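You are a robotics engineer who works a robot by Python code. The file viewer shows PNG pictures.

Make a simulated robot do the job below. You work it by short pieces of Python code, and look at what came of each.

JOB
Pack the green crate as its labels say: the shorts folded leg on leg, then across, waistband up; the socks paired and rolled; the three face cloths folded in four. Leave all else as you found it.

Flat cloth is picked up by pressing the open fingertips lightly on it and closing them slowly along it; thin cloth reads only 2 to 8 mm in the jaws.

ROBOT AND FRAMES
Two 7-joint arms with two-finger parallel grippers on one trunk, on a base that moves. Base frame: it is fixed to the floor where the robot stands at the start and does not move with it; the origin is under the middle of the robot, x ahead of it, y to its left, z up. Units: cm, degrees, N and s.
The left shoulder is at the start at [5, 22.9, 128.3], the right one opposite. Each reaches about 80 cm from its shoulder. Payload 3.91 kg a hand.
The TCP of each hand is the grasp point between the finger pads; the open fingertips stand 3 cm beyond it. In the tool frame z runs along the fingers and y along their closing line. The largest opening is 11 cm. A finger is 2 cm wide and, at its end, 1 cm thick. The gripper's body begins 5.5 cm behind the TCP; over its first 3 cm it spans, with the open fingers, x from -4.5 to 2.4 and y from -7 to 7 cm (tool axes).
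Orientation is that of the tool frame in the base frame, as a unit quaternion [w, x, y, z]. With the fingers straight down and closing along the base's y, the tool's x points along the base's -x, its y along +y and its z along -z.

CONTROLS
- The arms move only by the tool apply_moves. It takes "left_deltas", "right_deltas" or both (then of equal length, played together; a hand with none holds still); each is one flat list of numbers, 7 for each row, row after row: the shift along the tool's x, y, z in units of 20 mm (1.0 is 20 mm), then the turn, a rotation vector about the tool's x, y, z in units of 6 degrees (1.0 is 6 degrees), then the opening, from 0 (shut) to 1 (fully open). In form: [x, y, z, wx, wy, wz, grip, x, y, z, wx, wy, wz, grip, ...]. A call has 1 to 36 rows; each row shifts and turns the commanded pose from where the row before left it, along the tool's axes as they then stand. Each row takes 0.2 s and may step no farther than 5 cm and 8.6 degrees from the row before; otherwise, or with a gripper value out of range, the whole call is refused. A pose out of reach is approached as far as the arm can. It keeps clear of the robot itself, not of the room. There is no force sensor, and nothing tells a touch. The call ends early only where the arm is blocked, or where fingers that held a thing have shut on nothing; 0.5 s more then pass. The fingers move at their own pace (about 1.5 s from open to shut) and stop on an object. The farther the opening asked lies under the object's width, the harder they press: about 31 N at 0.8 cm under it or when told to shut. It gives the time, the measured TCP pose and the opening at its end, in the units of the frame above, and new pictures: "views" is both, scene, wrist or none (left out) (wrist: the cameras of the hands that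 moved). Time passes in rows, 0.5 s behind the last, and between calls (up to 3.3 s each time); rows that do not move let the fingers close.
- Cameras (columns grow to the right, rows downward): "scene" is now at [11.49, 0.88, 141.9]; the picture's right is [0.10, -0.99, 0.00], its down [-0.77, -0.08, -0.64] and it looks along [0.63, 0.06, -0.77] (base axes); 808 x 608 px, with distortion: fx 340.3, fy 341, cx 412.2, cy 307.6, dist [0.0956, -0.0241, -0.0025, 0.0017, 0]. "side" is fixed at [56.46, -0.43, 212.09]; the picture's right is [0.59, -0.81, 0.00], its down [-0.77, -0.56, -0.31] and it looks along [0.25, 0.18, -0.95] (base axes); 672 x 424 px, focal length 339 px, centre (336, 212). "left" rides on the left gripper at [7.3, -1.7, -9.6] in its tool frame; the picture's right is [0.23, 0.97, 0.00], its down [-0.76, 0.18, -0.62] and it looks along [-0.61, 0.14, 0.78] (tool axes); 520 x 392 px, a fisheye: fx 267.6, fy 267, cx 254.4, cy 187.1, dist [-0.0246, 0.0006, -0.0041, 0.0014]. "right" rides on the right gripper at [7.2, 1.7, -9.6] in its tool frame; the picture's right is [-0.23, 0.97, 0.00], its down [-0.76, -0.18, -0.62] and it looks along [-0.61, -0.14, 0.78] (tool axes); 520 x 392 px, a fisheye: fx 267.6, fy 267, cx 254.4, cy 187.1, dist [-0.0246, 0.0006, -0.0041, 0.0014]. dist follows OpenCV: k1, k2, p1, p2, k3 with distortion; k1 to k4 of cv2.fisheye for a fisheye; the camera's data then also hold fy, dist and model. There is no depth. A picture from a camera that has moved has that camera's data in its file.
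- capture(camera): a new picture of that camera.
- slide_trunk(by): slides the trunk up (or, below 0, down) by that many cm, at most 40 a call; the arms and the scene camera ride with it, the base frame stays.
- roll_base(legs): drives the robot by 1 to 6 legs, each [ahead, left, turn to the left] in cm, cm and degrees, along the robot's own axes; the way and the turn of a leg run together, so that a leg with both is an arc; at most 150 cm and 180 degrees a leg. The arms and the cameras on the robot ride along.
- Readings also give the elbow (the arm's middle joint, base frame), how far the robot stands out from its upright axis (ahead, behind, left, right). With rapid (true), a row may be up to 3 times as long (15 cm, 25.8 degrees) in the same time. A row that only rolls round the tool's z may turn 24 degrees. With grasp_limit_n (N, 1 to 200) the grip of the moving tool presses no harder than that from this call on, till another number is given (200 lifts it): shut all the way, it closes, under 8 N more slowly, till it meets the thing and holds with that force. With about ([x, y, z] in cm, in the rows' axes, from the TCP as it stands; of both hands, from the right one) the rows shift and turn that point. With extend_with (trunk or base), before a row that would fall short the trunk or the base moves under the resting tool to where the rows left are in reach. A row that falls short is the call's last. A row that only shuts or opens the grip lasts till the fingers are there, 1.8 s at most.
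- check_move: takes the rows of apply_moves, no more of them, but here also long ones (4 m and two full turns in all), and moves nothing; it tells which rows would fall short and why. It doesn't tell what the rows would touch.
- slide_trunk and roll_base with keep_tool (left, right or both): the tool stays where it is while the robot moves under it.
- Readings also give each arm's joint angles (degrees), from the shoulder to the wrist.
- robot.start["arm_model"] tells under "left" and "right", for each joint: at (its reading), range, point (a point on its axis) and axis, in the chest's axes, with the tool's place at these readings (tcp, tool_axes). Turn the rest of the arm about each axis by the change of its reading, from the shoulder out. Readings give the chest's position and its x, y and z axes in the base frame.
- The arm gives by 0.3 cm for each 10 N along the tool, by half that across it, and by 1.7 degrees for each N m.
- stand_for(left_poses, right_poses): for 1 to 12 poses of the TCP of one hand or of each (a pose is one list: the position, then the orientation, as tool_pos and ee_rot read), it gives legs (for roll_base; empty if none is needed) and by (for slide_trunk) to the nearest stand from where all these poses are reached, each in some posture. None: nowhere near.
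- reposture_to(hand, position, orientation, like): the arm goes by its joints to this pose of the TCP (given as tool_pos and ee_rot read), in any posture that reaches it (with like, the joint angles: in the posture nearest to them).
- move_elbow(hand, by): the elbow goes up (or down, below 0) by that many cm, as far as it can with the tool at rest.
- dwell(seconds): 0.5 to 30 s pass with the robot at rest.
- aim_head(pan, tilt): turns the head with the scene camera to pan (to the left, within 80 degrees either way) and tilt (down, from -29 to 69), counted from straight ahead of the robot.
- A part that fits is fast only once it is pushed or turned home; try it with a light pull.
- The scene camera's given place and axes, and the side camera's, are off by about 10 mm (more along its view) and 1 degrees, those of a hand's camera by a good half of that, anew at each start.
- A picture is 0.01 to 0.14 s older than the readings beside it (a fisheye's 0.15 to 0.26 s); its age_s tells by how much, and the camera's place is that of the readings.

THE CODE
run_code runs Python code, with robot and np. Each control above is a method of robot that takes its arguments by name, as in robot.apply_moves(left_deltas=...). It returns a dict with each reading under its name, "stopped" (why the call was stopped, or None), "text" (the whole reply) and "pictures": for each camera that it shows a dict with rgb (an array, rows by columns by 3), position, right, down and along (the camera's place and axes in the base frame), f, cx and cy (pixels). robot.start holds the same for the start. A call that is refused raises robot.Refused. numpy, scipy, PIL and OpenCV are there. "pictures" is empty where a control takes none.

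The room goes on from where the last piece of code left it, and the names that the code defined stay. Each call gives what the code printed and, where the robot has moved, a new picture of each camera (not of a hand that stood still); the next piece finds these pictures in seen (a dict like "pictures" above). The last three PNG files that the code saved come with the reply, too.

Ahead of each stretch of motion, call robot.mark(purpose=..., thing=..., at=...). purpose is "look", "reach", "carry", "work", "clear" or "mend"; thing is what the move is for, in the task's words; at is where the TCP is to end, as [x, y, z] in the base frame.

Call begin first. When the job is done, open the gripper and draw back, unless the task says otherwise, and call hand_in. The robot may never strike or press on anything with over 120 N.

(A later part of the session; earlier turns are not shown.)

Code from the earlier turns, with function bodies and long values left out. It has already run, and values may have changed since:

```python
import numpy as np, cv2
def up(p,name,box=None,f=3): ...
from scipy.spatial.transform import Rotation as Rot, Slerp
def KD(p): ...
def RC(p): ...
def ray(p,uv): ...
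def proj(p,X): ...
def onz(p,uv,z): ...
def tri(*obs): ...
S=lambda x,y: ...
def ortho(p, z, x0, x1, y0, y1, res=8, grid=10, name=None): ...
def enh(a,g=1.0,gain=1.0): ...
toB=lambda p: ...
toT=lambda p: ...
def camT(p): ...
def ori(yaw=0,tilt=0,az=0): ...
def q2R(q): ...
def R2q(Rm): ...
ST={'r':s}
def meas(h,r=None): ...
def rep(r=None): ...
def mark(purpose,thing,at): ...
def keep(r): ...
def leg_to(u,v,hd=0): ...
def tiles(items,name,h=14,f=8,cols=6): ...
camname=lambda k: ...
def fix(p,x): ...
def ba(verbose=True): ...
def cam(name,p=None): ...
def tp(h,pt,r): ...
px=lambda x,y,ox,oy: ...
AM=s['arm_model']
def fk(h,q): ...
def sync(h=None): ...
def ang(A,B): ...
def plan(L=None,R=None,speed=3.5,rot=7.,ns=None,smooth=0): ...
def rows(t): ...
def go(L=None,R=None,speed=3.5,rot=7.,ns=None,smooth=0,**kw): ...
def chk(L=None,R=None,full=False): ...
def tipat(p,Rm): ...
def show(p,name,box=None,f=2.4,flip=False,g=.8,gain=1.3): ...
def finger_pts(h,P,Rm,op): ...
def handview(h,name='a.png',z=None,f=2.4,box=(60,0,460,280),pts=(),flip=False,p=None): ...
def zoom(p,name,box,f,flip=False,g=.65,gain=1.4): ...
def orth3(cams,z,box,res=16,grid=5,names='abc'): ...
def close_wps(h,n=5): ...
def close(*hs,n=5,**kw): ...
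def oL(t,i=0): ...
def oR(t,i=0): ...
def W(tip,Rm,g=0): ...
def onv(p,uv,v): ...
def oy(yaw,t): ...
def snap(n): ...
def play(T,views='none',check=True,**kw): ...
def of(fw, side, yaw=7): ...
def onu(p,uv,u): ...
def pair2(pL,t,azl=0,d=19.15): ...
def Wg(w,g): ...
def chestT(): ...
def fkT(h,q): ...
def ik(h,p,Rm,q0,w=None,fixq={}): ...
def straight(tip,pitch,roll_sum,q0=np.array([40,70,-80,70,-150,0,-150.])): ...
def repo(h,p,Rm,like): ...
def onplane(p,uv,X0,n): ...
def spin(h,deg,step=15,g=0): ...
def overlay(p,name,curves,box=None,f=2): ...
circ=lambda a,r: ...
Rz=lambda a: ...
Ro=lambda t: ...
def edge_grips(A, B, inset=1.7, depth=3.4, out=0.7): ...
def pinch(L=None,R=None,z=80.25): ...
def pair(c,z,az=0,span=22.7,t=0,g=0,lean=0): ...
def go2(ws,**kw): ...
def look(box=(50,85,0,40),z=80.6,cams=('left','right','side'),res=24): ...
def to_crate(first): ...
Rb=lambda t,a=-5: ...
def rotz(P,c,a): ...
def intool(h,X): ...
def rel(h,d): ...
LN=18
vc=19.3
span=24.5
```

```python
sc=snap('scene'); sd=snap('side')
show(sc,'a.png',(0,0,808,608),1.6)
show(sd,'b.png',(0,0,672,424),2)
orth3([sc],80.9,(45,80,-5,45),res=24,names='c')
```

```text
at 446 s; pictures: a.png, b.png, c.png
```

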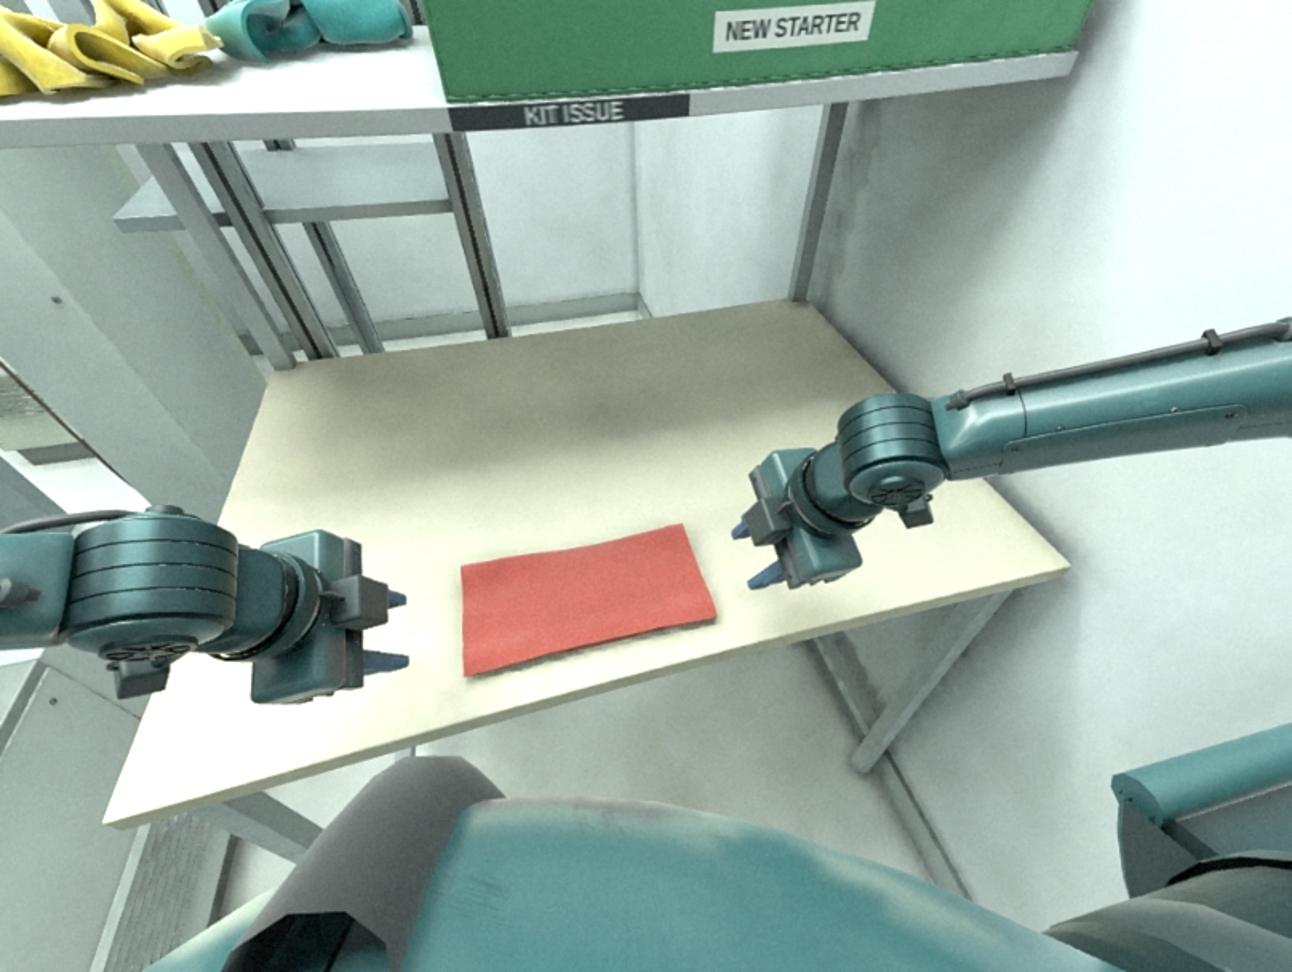

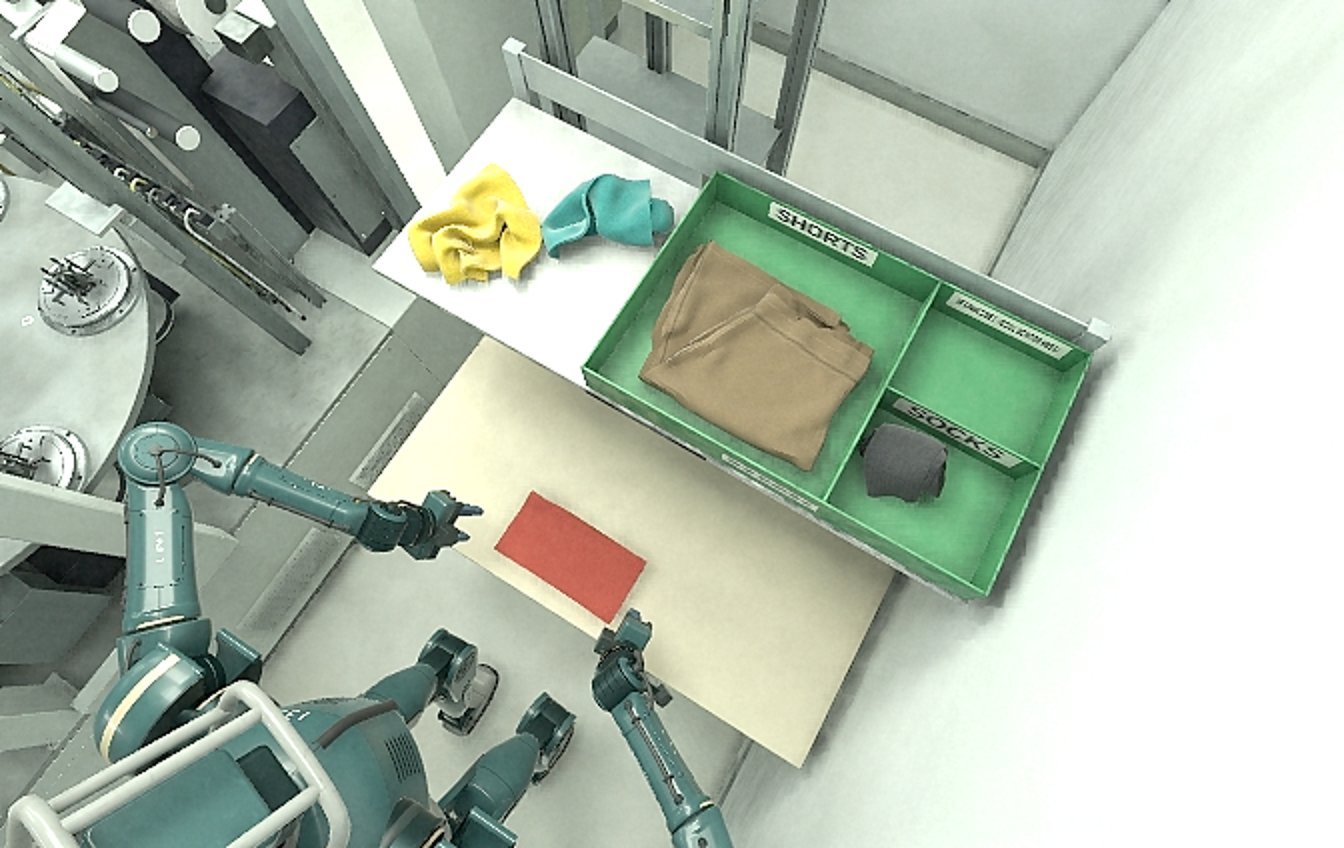

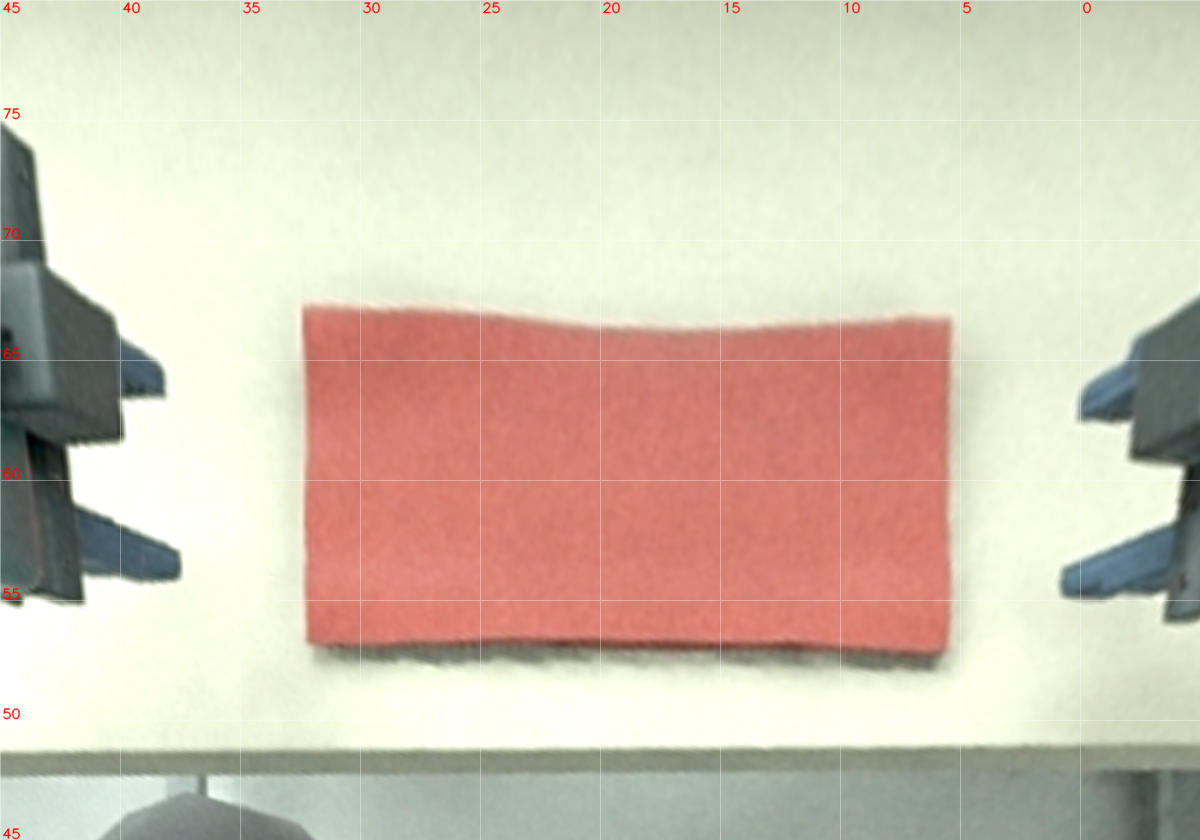

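```python
cl=snap('left'); cr=snap('right')
show(cl,'a.png',(0,0,520,392),2.4); show(cr,'b.png',(0,0,520,392),2.4)
print(cl['position'],cr['position'])
print(meas('left')[1].round(2), meas('right')[1].round(2))
for h in ('left','right'): print(AM[h]['range'])
```

```text
[49.86 46.52 97.08] [49.71 -7.27 97.07]
[[ 0.07  0.94  0.33]
 [ 0.98  0.   -0.21]
 [-0.2   0.34 -0.92]] [[ 0.07 -0.94  0.34]
 [-0.98 -0.    0.21]
 [-0.19 -0.34 -0.92]]
[[-66.0, 170.0], [-23.0, 147.0], [-147.0, 147.0], [2.0, 144.0], [-164.0, 164.0], [-115.0, 115.0], [-172.0, 172.0]]
[[-66.0, 170.0], [-23.0, 147.0], [-147.0, 147.0], [2.0, 144.0], [-164.0, 164.0], [-115.0, 115.0], [-172.0, 172.0]]
at 446 s; pictures: a.png, b.png
```

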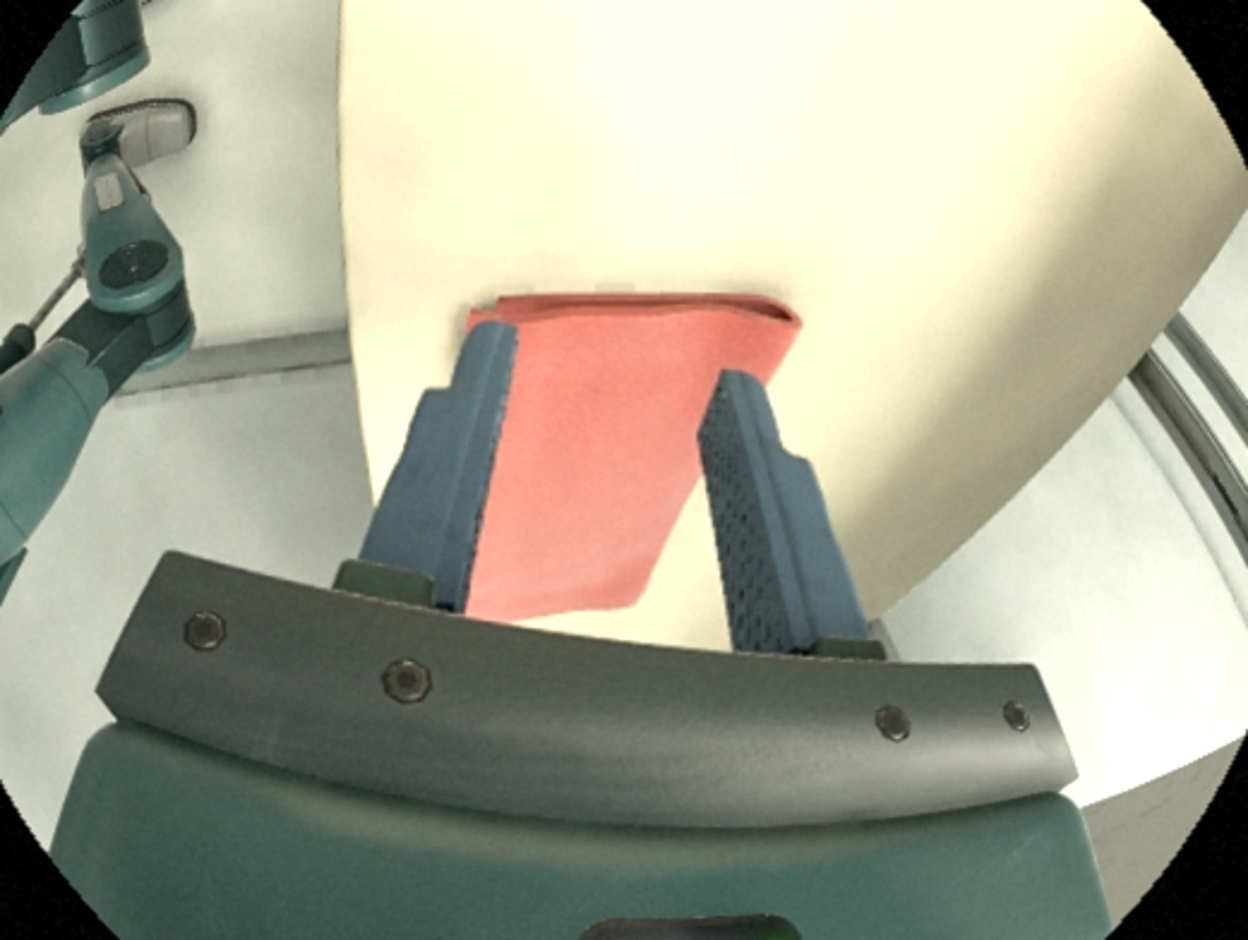

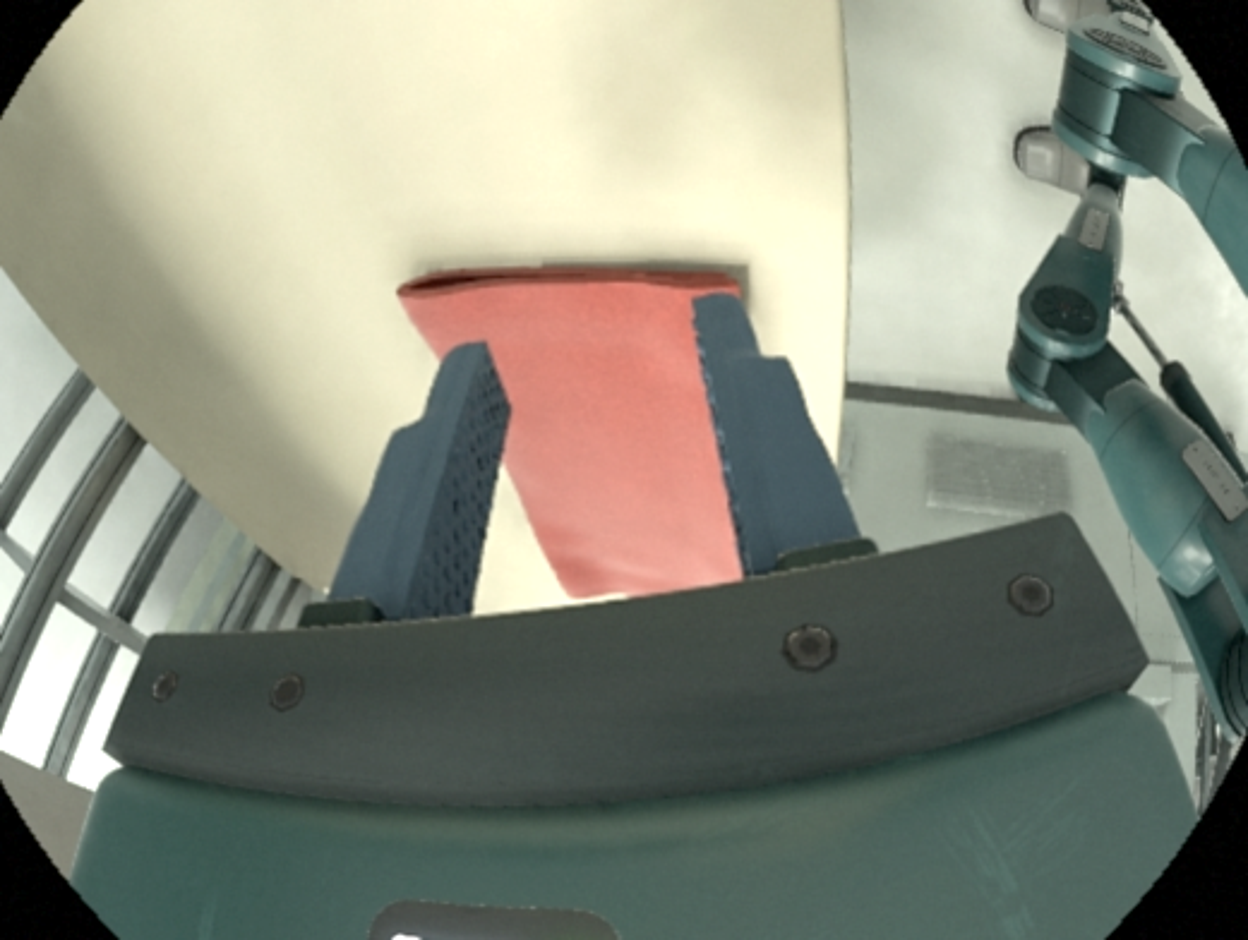

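```python
qR=np.array(ST['r']['right_joint angles']); qL=np.array(ST['r']['left_joint angles'])
for v in (23.6,19,14):
  for az in (35,):
    Rp=ori(90+az,90,az); print(v,az,ik('right',tipat([48.5,v,81],Rp),Rp,qR))
    chk(R=[W([44,-4,90],ori(105,60,15),.5),W([42,v-4.5,81],Rp,.5),W([48.5,v,81],Rp,.5)])
def Rx(a): return Rot.from_euler('x',a,degrees=True).as_matrix()
for tip,Rm in (([60,7.55,80.4],Rx(2)@ori(0,10,0)),([60,7.55,80.4],Rx(2)@ori(0,0,0)),([60,24.8,83.2],Rx(-45)@ori(0,10,0))):
    print(Rm[:,2].round(2),ik('left',tipat(tip,Rm),Rm,qL))
```

```text
23.6 35 (array([  57.,   18., -142.,  104.,  -60.,  -91.,   38.]), np.float64(0.0), np.float64(0.0), array([ 43.,  -8., 101.]))
right hand would fall short: row 2, 3, 4, 5, 7, 8 (row 2: joint 4 at its end (1 is at the shoulder); short by 2.4 cm and 7.0 degrees; another posture of the arm reaches the last pose; with extend_with the robot looks for a place from which the rows are in reach)
19 35 (array([  59.,   24., -145.,  106.,  -65.,  -90.,   41.]), np.float64(0.0), np.float64(0.0), array([ 42., -11., 102.]))
right hand would fall short: row 2, 3, 4, 5 (row 2: joint 4 at its end (1 is at the shoulder); short by 2.4 cm and 7.0 degrees; another posture of the arm reaches the last pose; with extend_with the robot looks for a place from which the rows are in reach)
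14 35 (array([  60.,   33., -147.,  107.,  -72.,  -88.,   45.]), np.float64(0.0), np.float64(0.0), array([ 40., -16., 104.]))
right hand would fall short: row 2, 3, 4 (row 2: joint 4 at its end (1 is at the shoulder); short by 2.4 cm and 7.0 degrees; another posture of the arm reaches the last pose; with extend_with the robot looks for a place from which the rows are in reach)
[ 0.17  0.03 -0.98] (array([  77.,  -21., -109.,   49.,   79.,  -71.,   75.]), np.float64(0.0), np.float64(0.0), array([ 46.,  33., 112.]))
[ 0.    0.03 -1.  ] (array([ 69., -23., -90.,  37.,  71., -81.,  62.]), np.float64(0.4), np.float64(0.5), array([ 44.,  32., 108.]))
[ 0.17 -0.7  -0.7 ] (array([  76.,   38., -109.,   97.,   98.,  -21.,   50.]), np.float64(0.0), np.float64(0.0), array([ 43.,  64., 112.]))
at 446 s; pictures: scene, side
```

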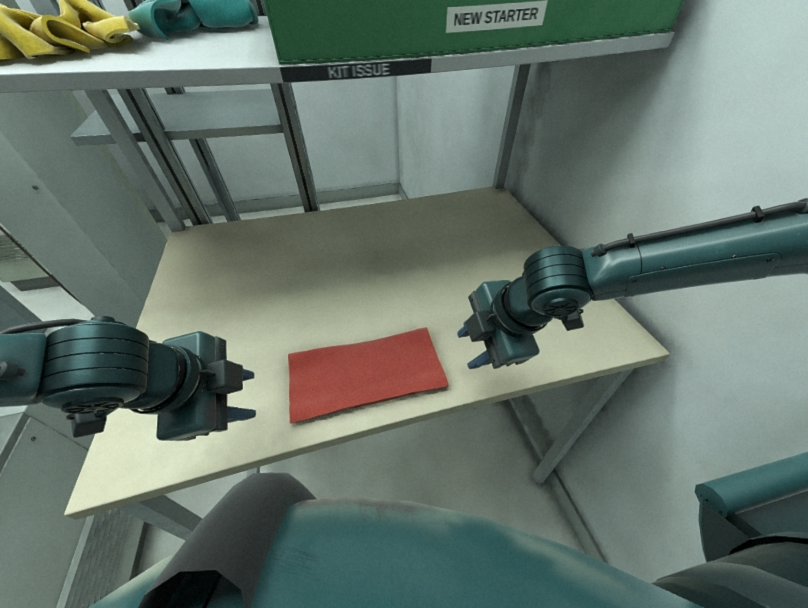

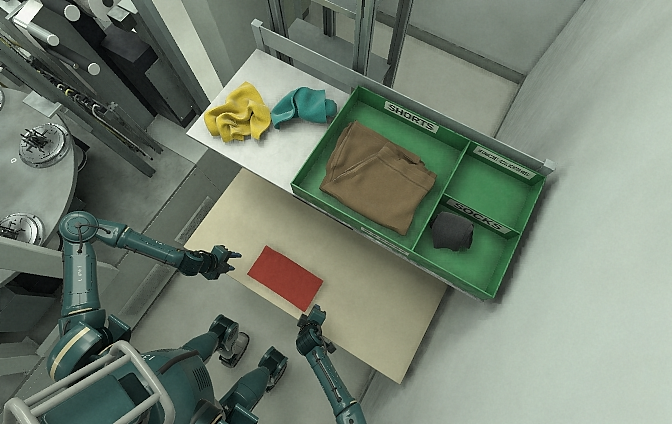

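```python
RF=Rx(-2)@ori(180,8,0)
print(ik('right',tipat([60,30.45,80.4],RF),RF,qR))
RLw=ori(-90,20,-90)
mark('reach','red face cloth, left end of the strip',tipat([60,30.45,80.4],RF))
go(L=[W([57,46,91],RLw,.3),W([59,48,91],RLw,.3),None,None],
   R=[W([58,16,88],ori(135,12,0),.5),W([60,29.5,85],RF,.5),W([60,30.45,82],RF,.5),W([60,30.45,80.4],RF,.5)],speed=[3.5,3.5,2,1],rot=8.4,smooth=0)
rep()
p=handview('right','a.png',z=80.4)
sc=snap('scene'); orth3([sc],80.9,(45,80,-5,45),res=24,names='b')
```

```text
(array([  84.,   -5., -114.,   71.,   83.,  -66., -100.]), np.float64(0.0), np.float64(0.0), array([ 49.,   5., 114.]))
left tcp [58.95 49.03 93.83] tip [58.96 48.01 91.01] z [ 0.   -0.34 -0.94] y [1. 0. 0.] open 3.31 elb [ 35.  72. 121.] q [ 102.   58. -119.   99.  112.  -60.  -59.]
right tcp [59.68 30.56 83.75] tip [60.11 30.44 80.78] z [ 0.15 -0.04 -0.99] y [ 0.   -1.    0.04] open 5.45 elb [ 49.   6. 116.] q [  87.   -7. -118.   71.   87.  -64.  -99.]
t 449.4 chest [ 13.1  23.1 118.4] head 0.4 out [55.0, 30.0, 55.0, 30.0]
at 449 s; pictures: scene, right, left, side, a.png, b.png
```

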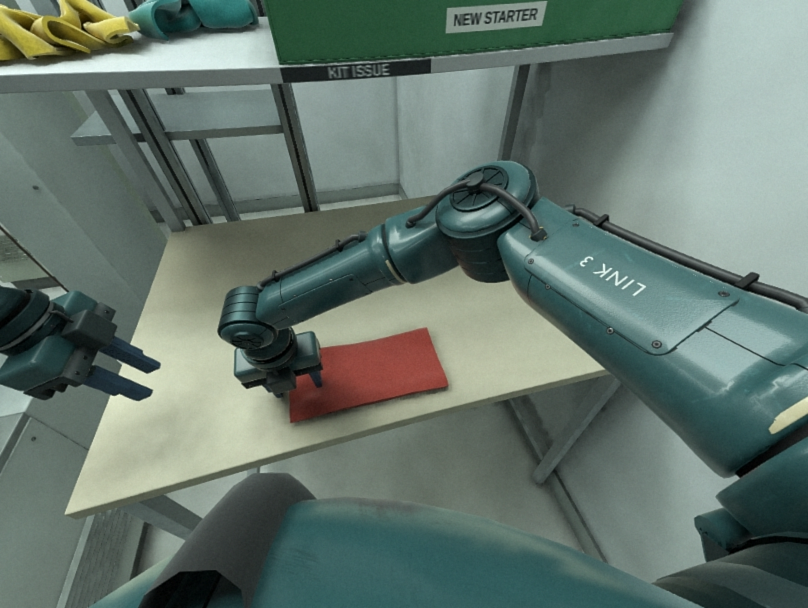

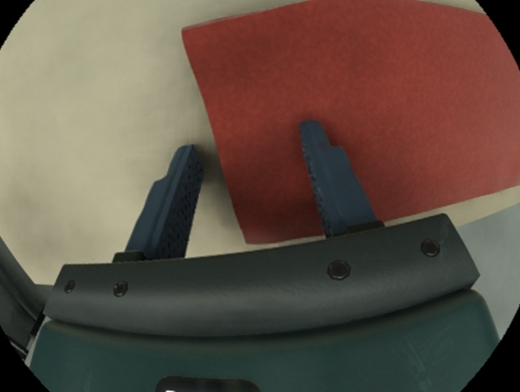

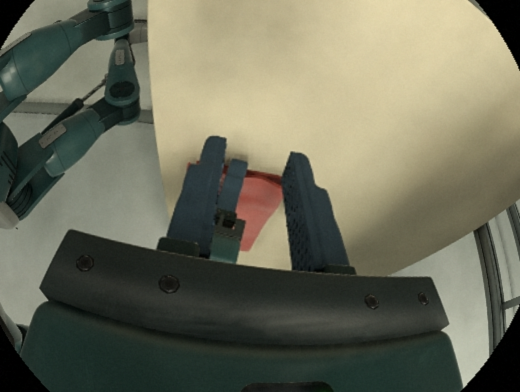

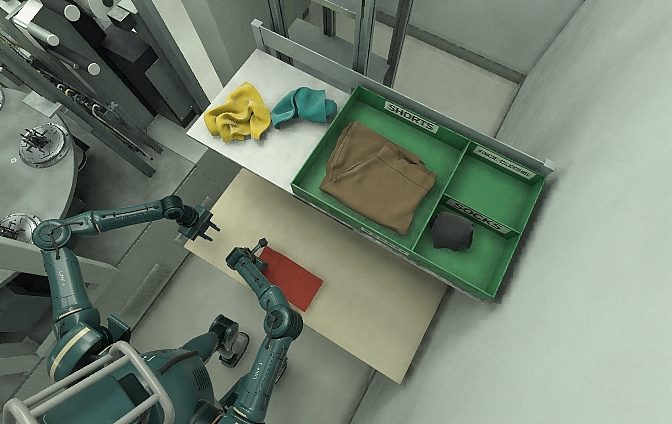

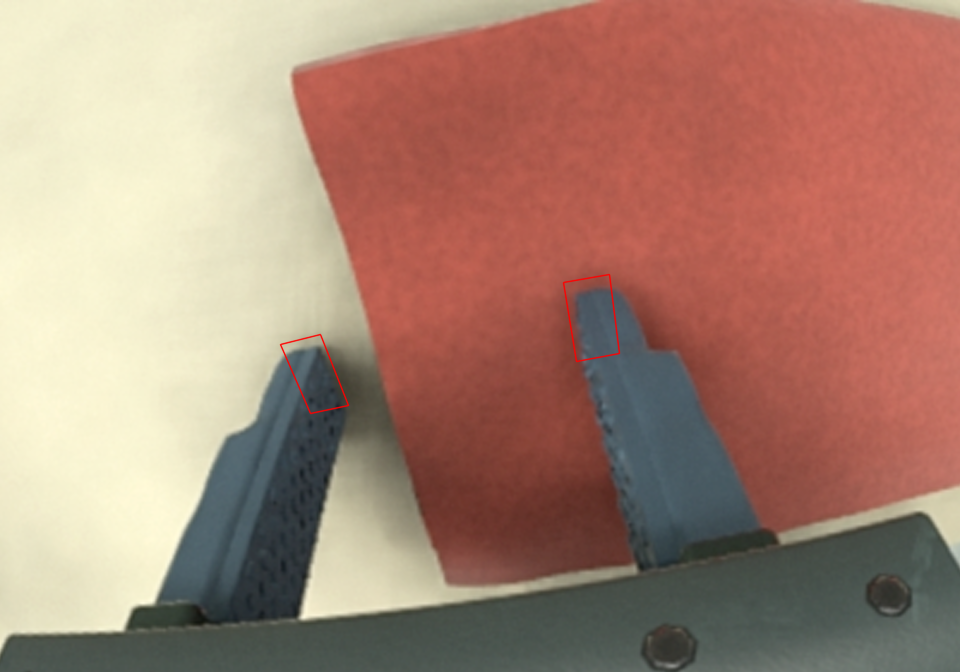

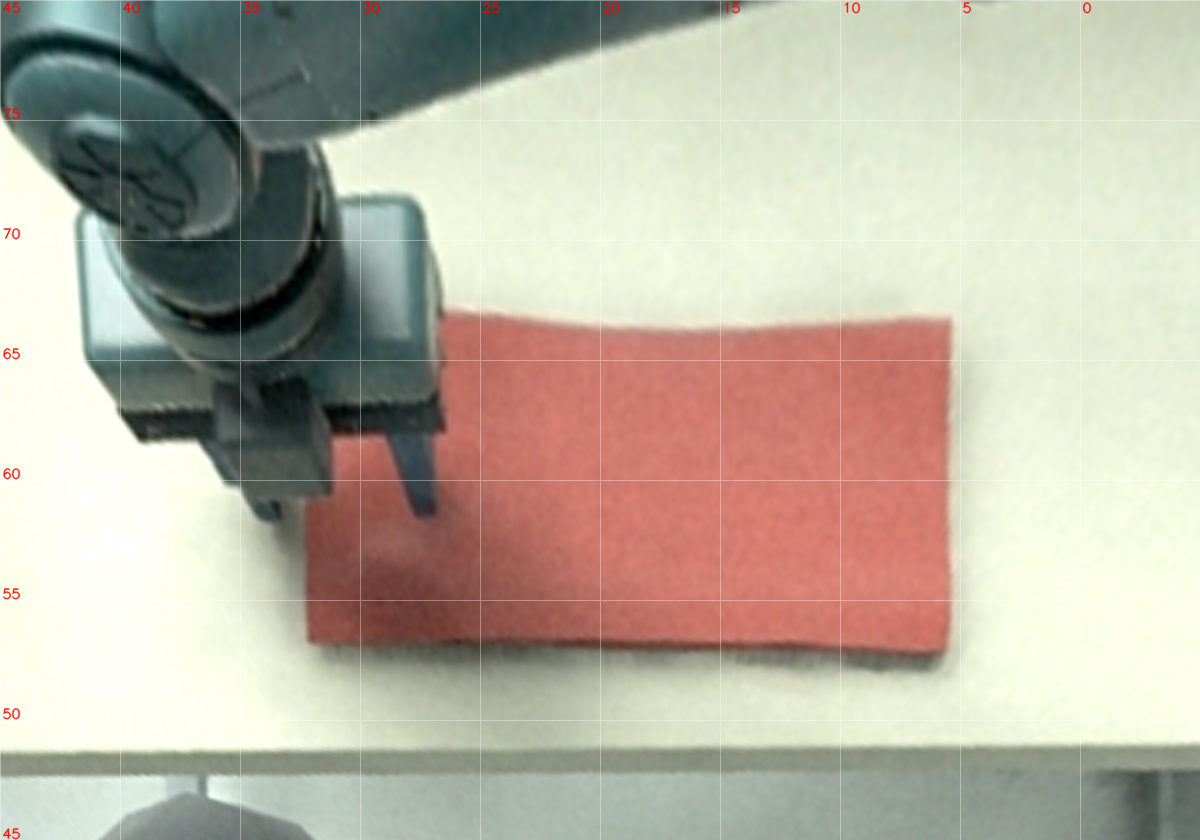

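```python
RF2=Rx(-3.5)@ori(180,8,0)
go(R=[W([60,30.45,80.42],RF2,.5),(None,None,0)]); rep()
cl=snap('left'); cr=snap('right'); sc=snap('scene')
show(cl,'a.png',(130,90,390,290),4.5,flip=True); show(cr,'b.png',(0,0,520,392),2.2)
orth3([sc],80.9,(45,80,-5,45),res=24,names='c')
```

```text
left tcp [58.94 49.04 93.83] tip [58.95 48.02 91.01] z [ 0.   -0.34 -0.94] y [1. 0. 0.] open 3.31 elb [ 35.  72. 121.] q [ 102.   58. -119.   99.  112.  -60.  -59.]
right tcp [59.7  30.69 83.83] tip [60.15 30.48 80.87] z [ 0.15 -0.07 -0.99] y [-0.   -1.    0.07] open 0.7 elb [ 49.   6. 116.] q [  87.   -8. -118.   69.   87.  -65. -100.]
t 451.0 chest [ 13.1  23.1 118.4] head 0.4 out [55.0, 30.0, 55.0, 30.0]
at 451 s; pictures: scene, right, side, a.png, b.png, c.png
```

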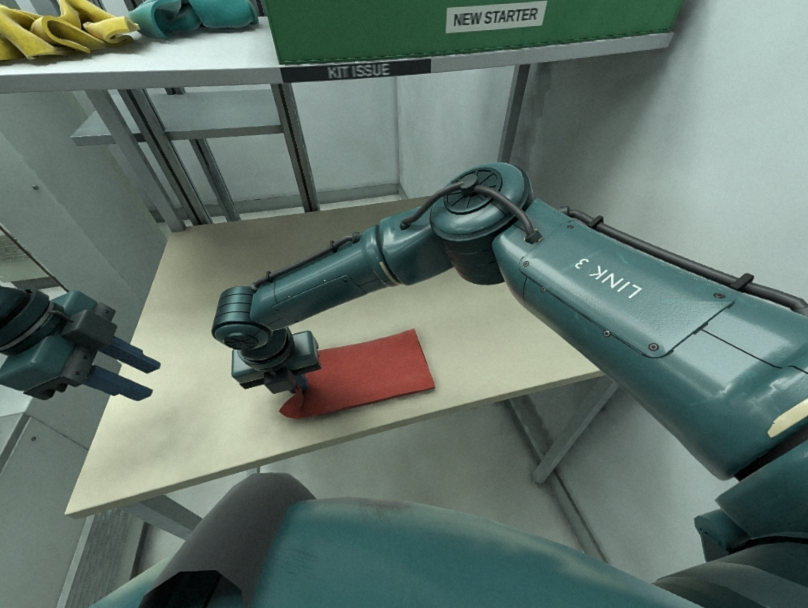

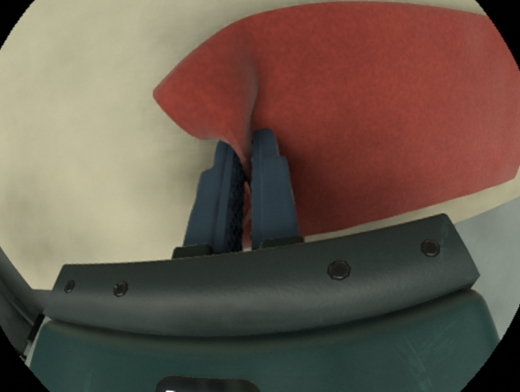

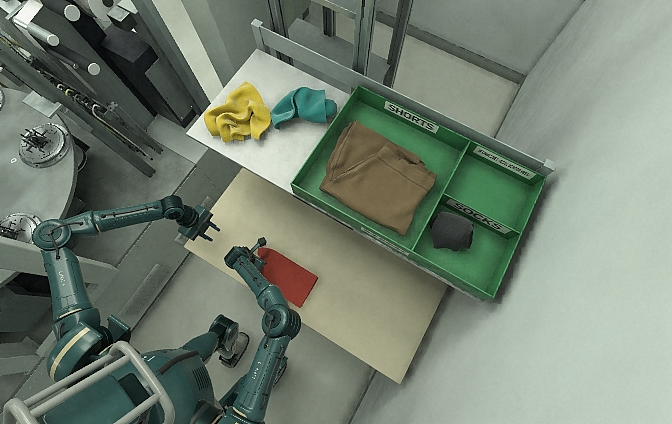

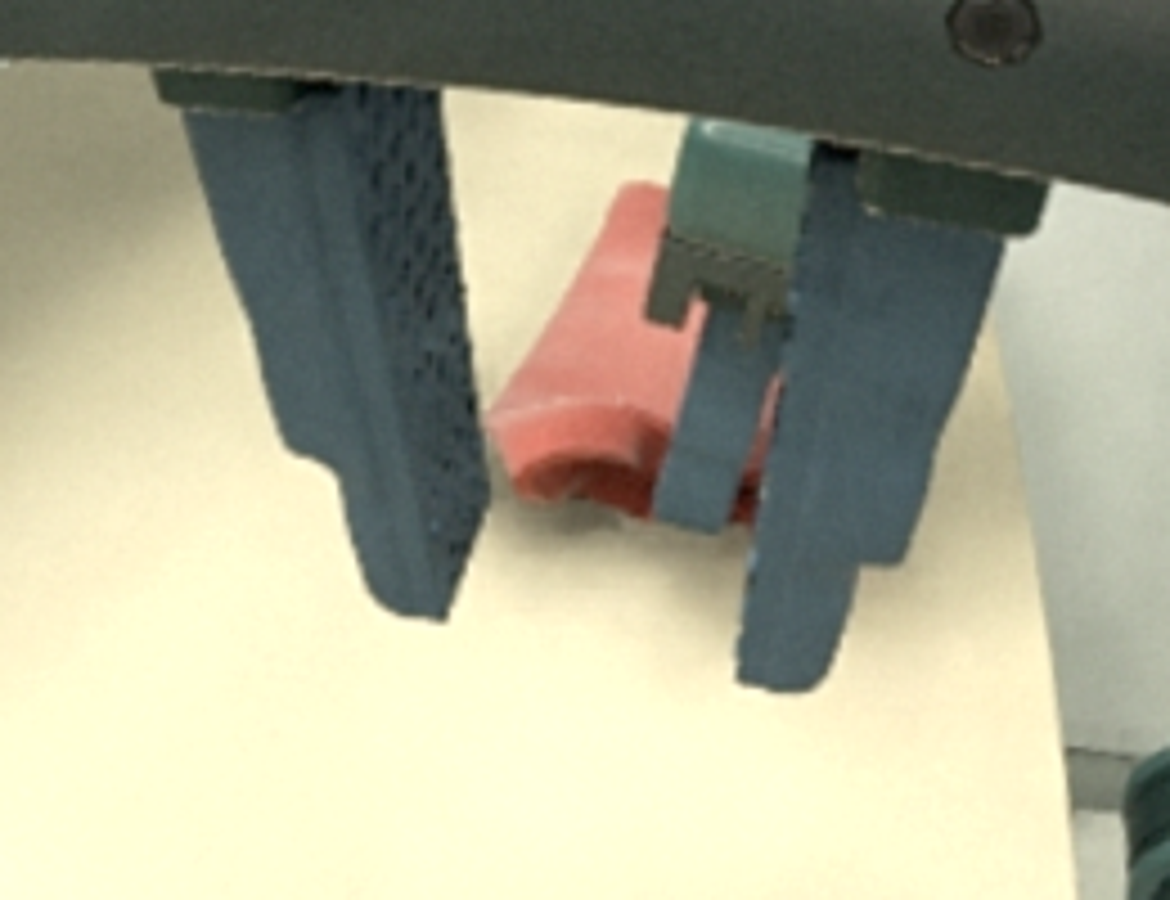

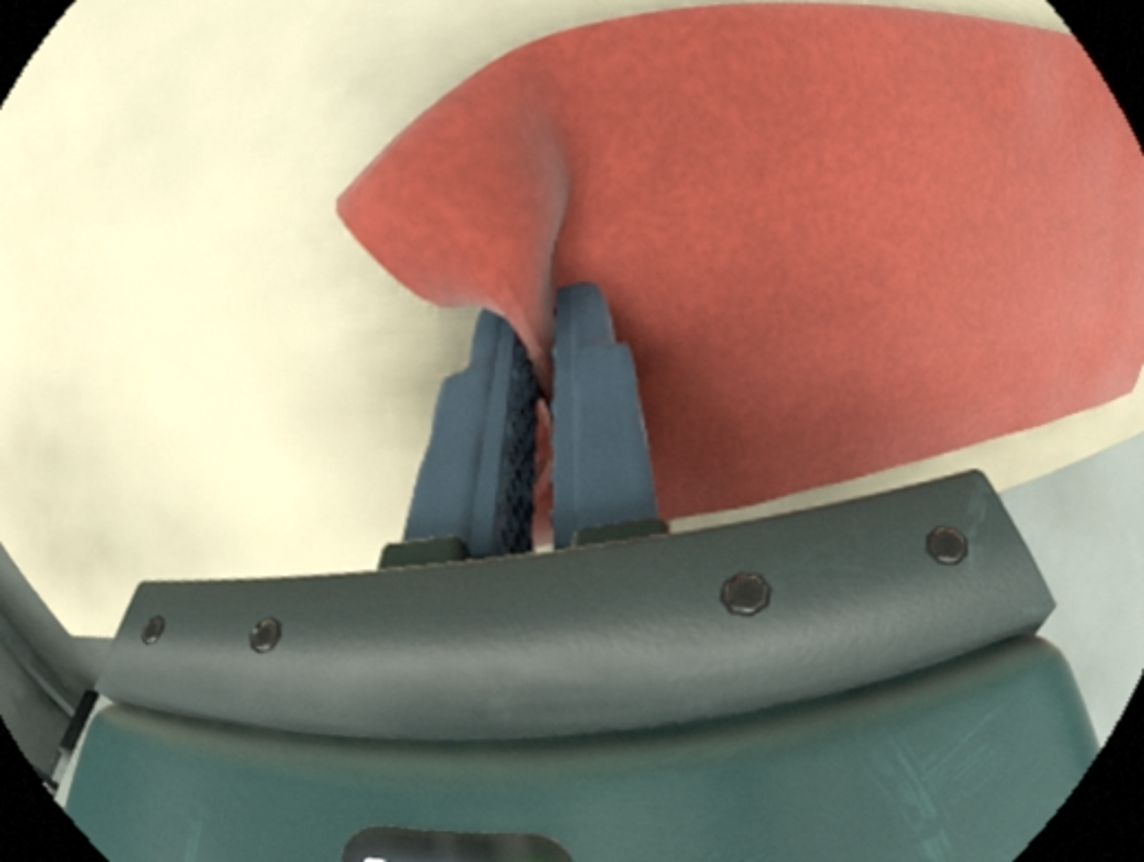

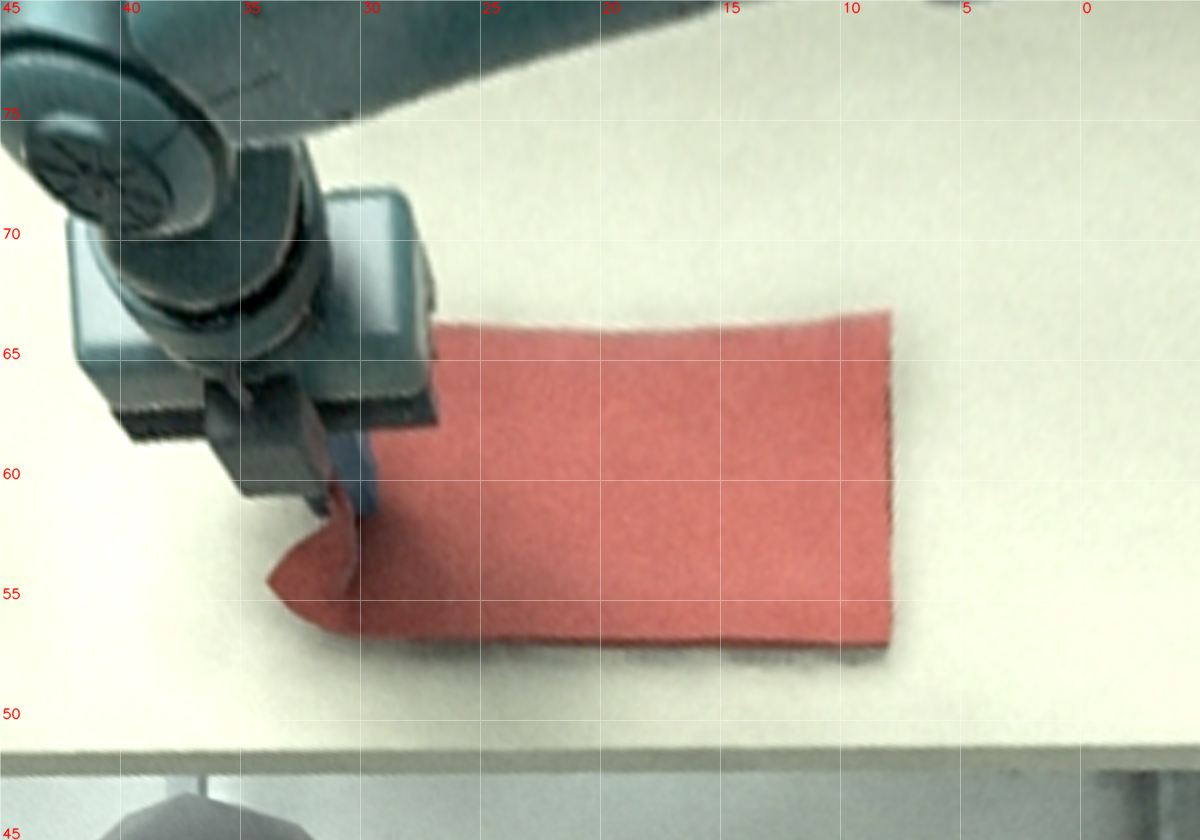

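```python
R0=ori(180,8,0)
mark('work','red face cloth, second fold',tipat([60,13.2,83.2],Rx(45)@R0))
go(R=[W([60,29.3,83],R0),W([60,26.8,86.3],R0),W([60,23.5,89.7],Rx(8)@R0),W([60,20.5,90.3],Rx(18)@R0)],speed=2.2); rep()
cl=snap('left'); cr=snap('right'); sc=snap('scene')
show(cl,'a.png',(130,120,390,320),4.5,flip=True); show(cr,'b.png',(0,0,520,392),2.2)
show(sc,'c.png',(260,280,470,440),5)
```

```text
left tcp [58.99 49.04 93.81] tip [59.   48.01 90.99] z [ 0.   -0.34 -0.94] y [1. 0. 0.] open 3.31 elb [ 35.  72. 121.] q [ 102.   59. -118.  100.  112.  -60.  -59.]
right tcp [59.57 19.62 93.1 ] tip [60.   20.55 90.28] z [ 0.14  0.31 -0.94] y [ 0.   -0.95 -0.31] open 0.55 elb [ 47. -13. 121.] q [  97.   28. -112.  102.   89.  -51. -105.]
t 453.3 chest [ 13.2  23.1 118.2] head 0.4 out [54.0, 30.0, 55.0, 42.0]
at 453 s; pictures: scene, right, side, a.png, b.png, c.png
```

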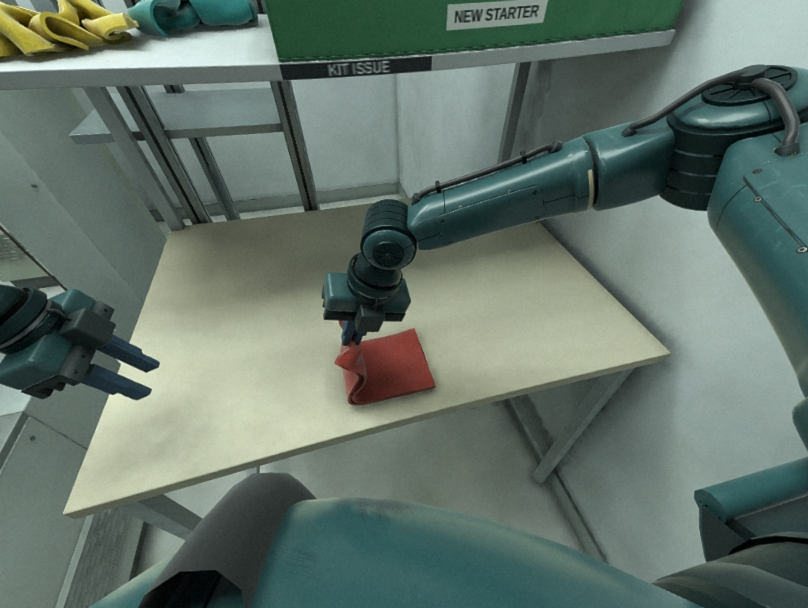

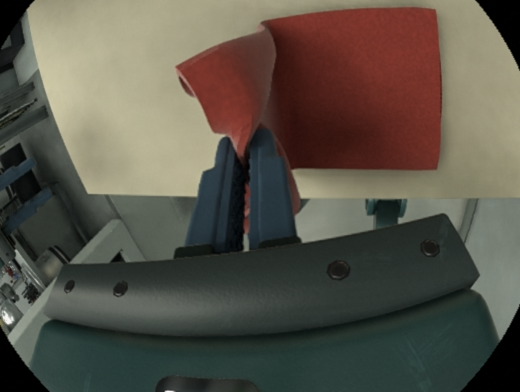

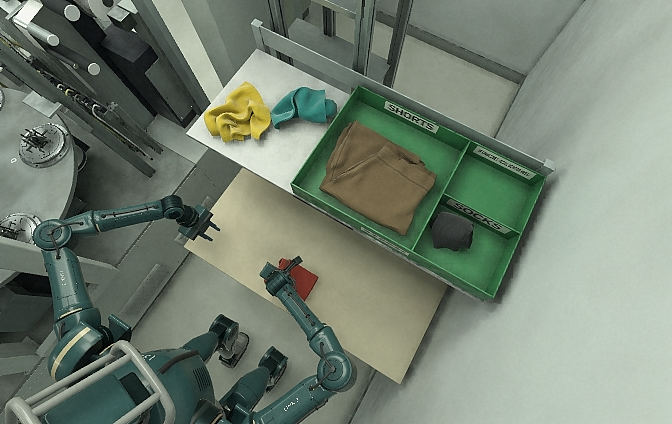

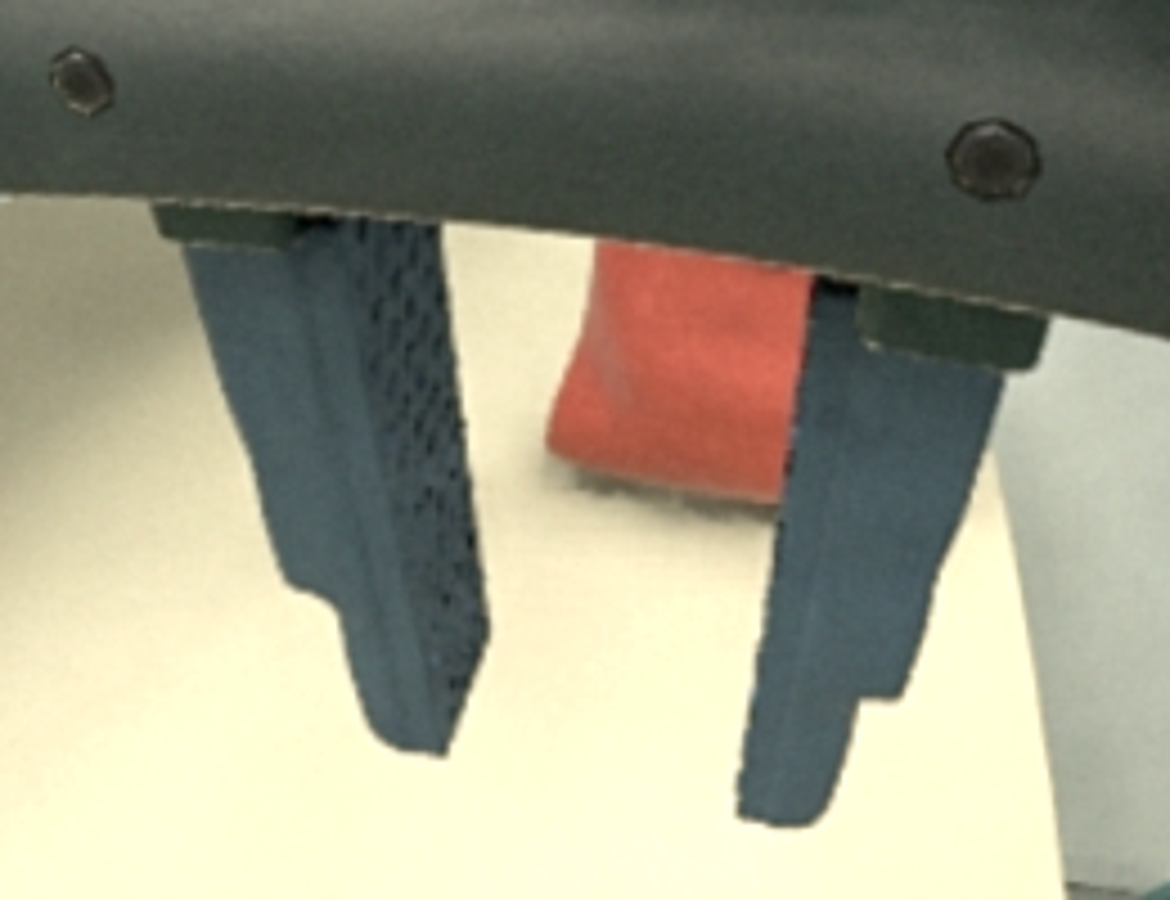

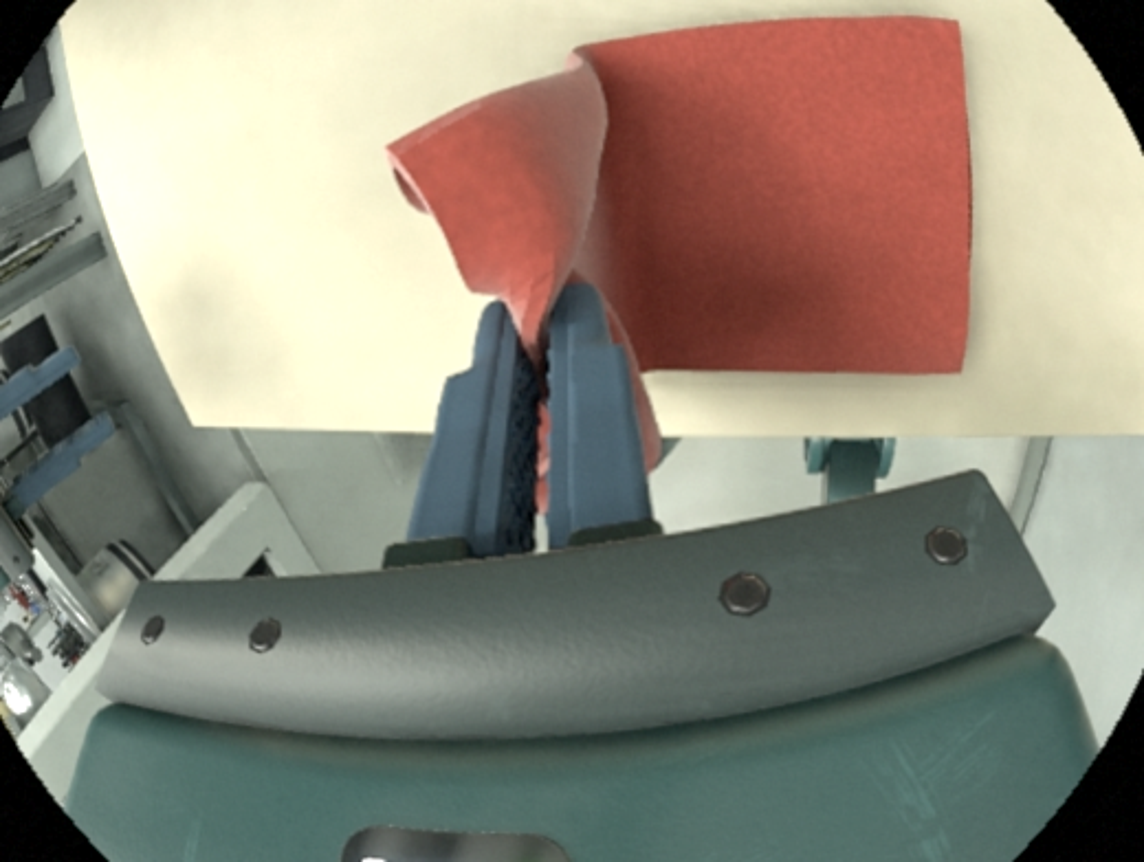

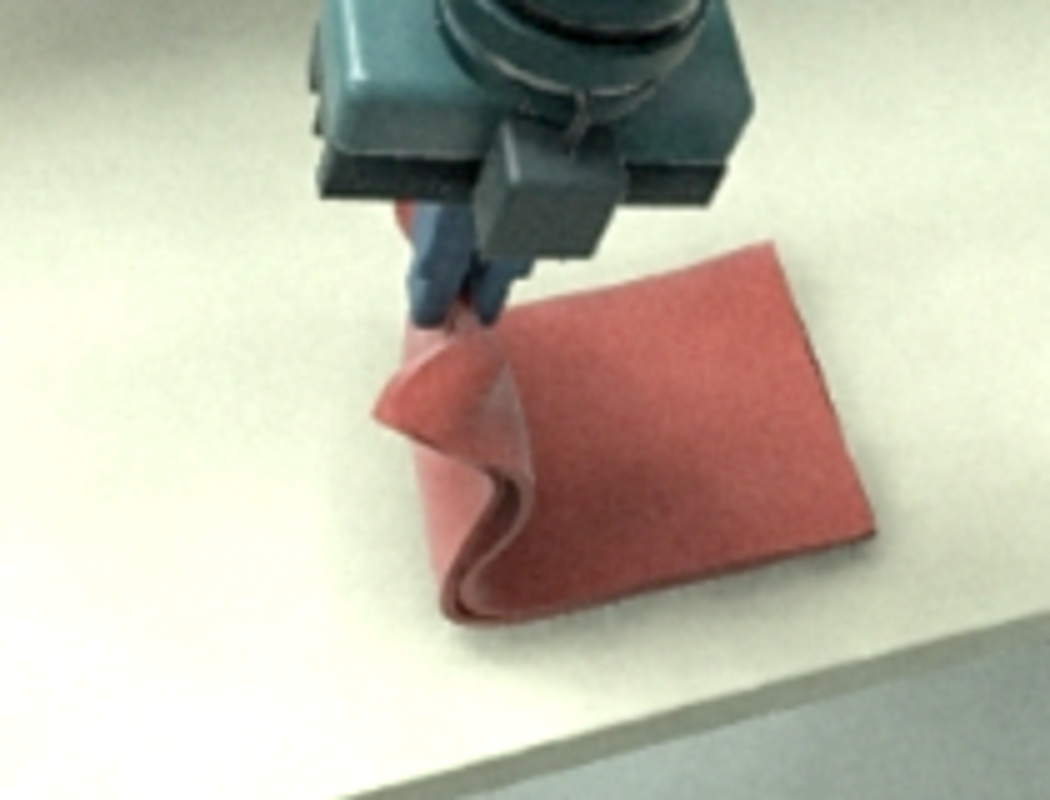

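```python
go(R=[W([60,16.5,88],Rx(38)@R0),W([60,14.2,85.2],Rx(52)@R0),W([60,13.3,83.3],Rx(55)@R0)],speed=2); rep()
cl=snap('left'); cr=snap('right'); sc=snap('scene')
show(cr,'a.png',(0,0,520,392),2.2)
show(sc,'b.png',(300,280,510,440),5)
orth3([sc],81.2,(45,75,-5,35),res=24,names='c')
```

```text
left tcp [58.99 49.05 93.8 ] tip [59.   48.02 90.98] z [ 0.   -0.34 -0.94] y [1. 0. 0.] open 3.31 elb [ 35.  72. 121.] q [ 102.   59. -118.  100.  112.  -60.  -59.]
right tcp [59.68 10.9  84.99] tip [60.1  13.33 83.29] z [ 0.14  0.81 -0.57] y [ 0.   -0.57 -0.82] open 0.52 elb [ 36. -23. 107.] q [  58.   52.  -88.   93.  128.  -34. -172.]
t 455.6 chest [ 13.2  23.1 118.2] head 0.4 out [54.0, 30.0, 55.0, 52.0]
at 456 s; pictures: scene, right, side, a.png, b.png, c.png
```

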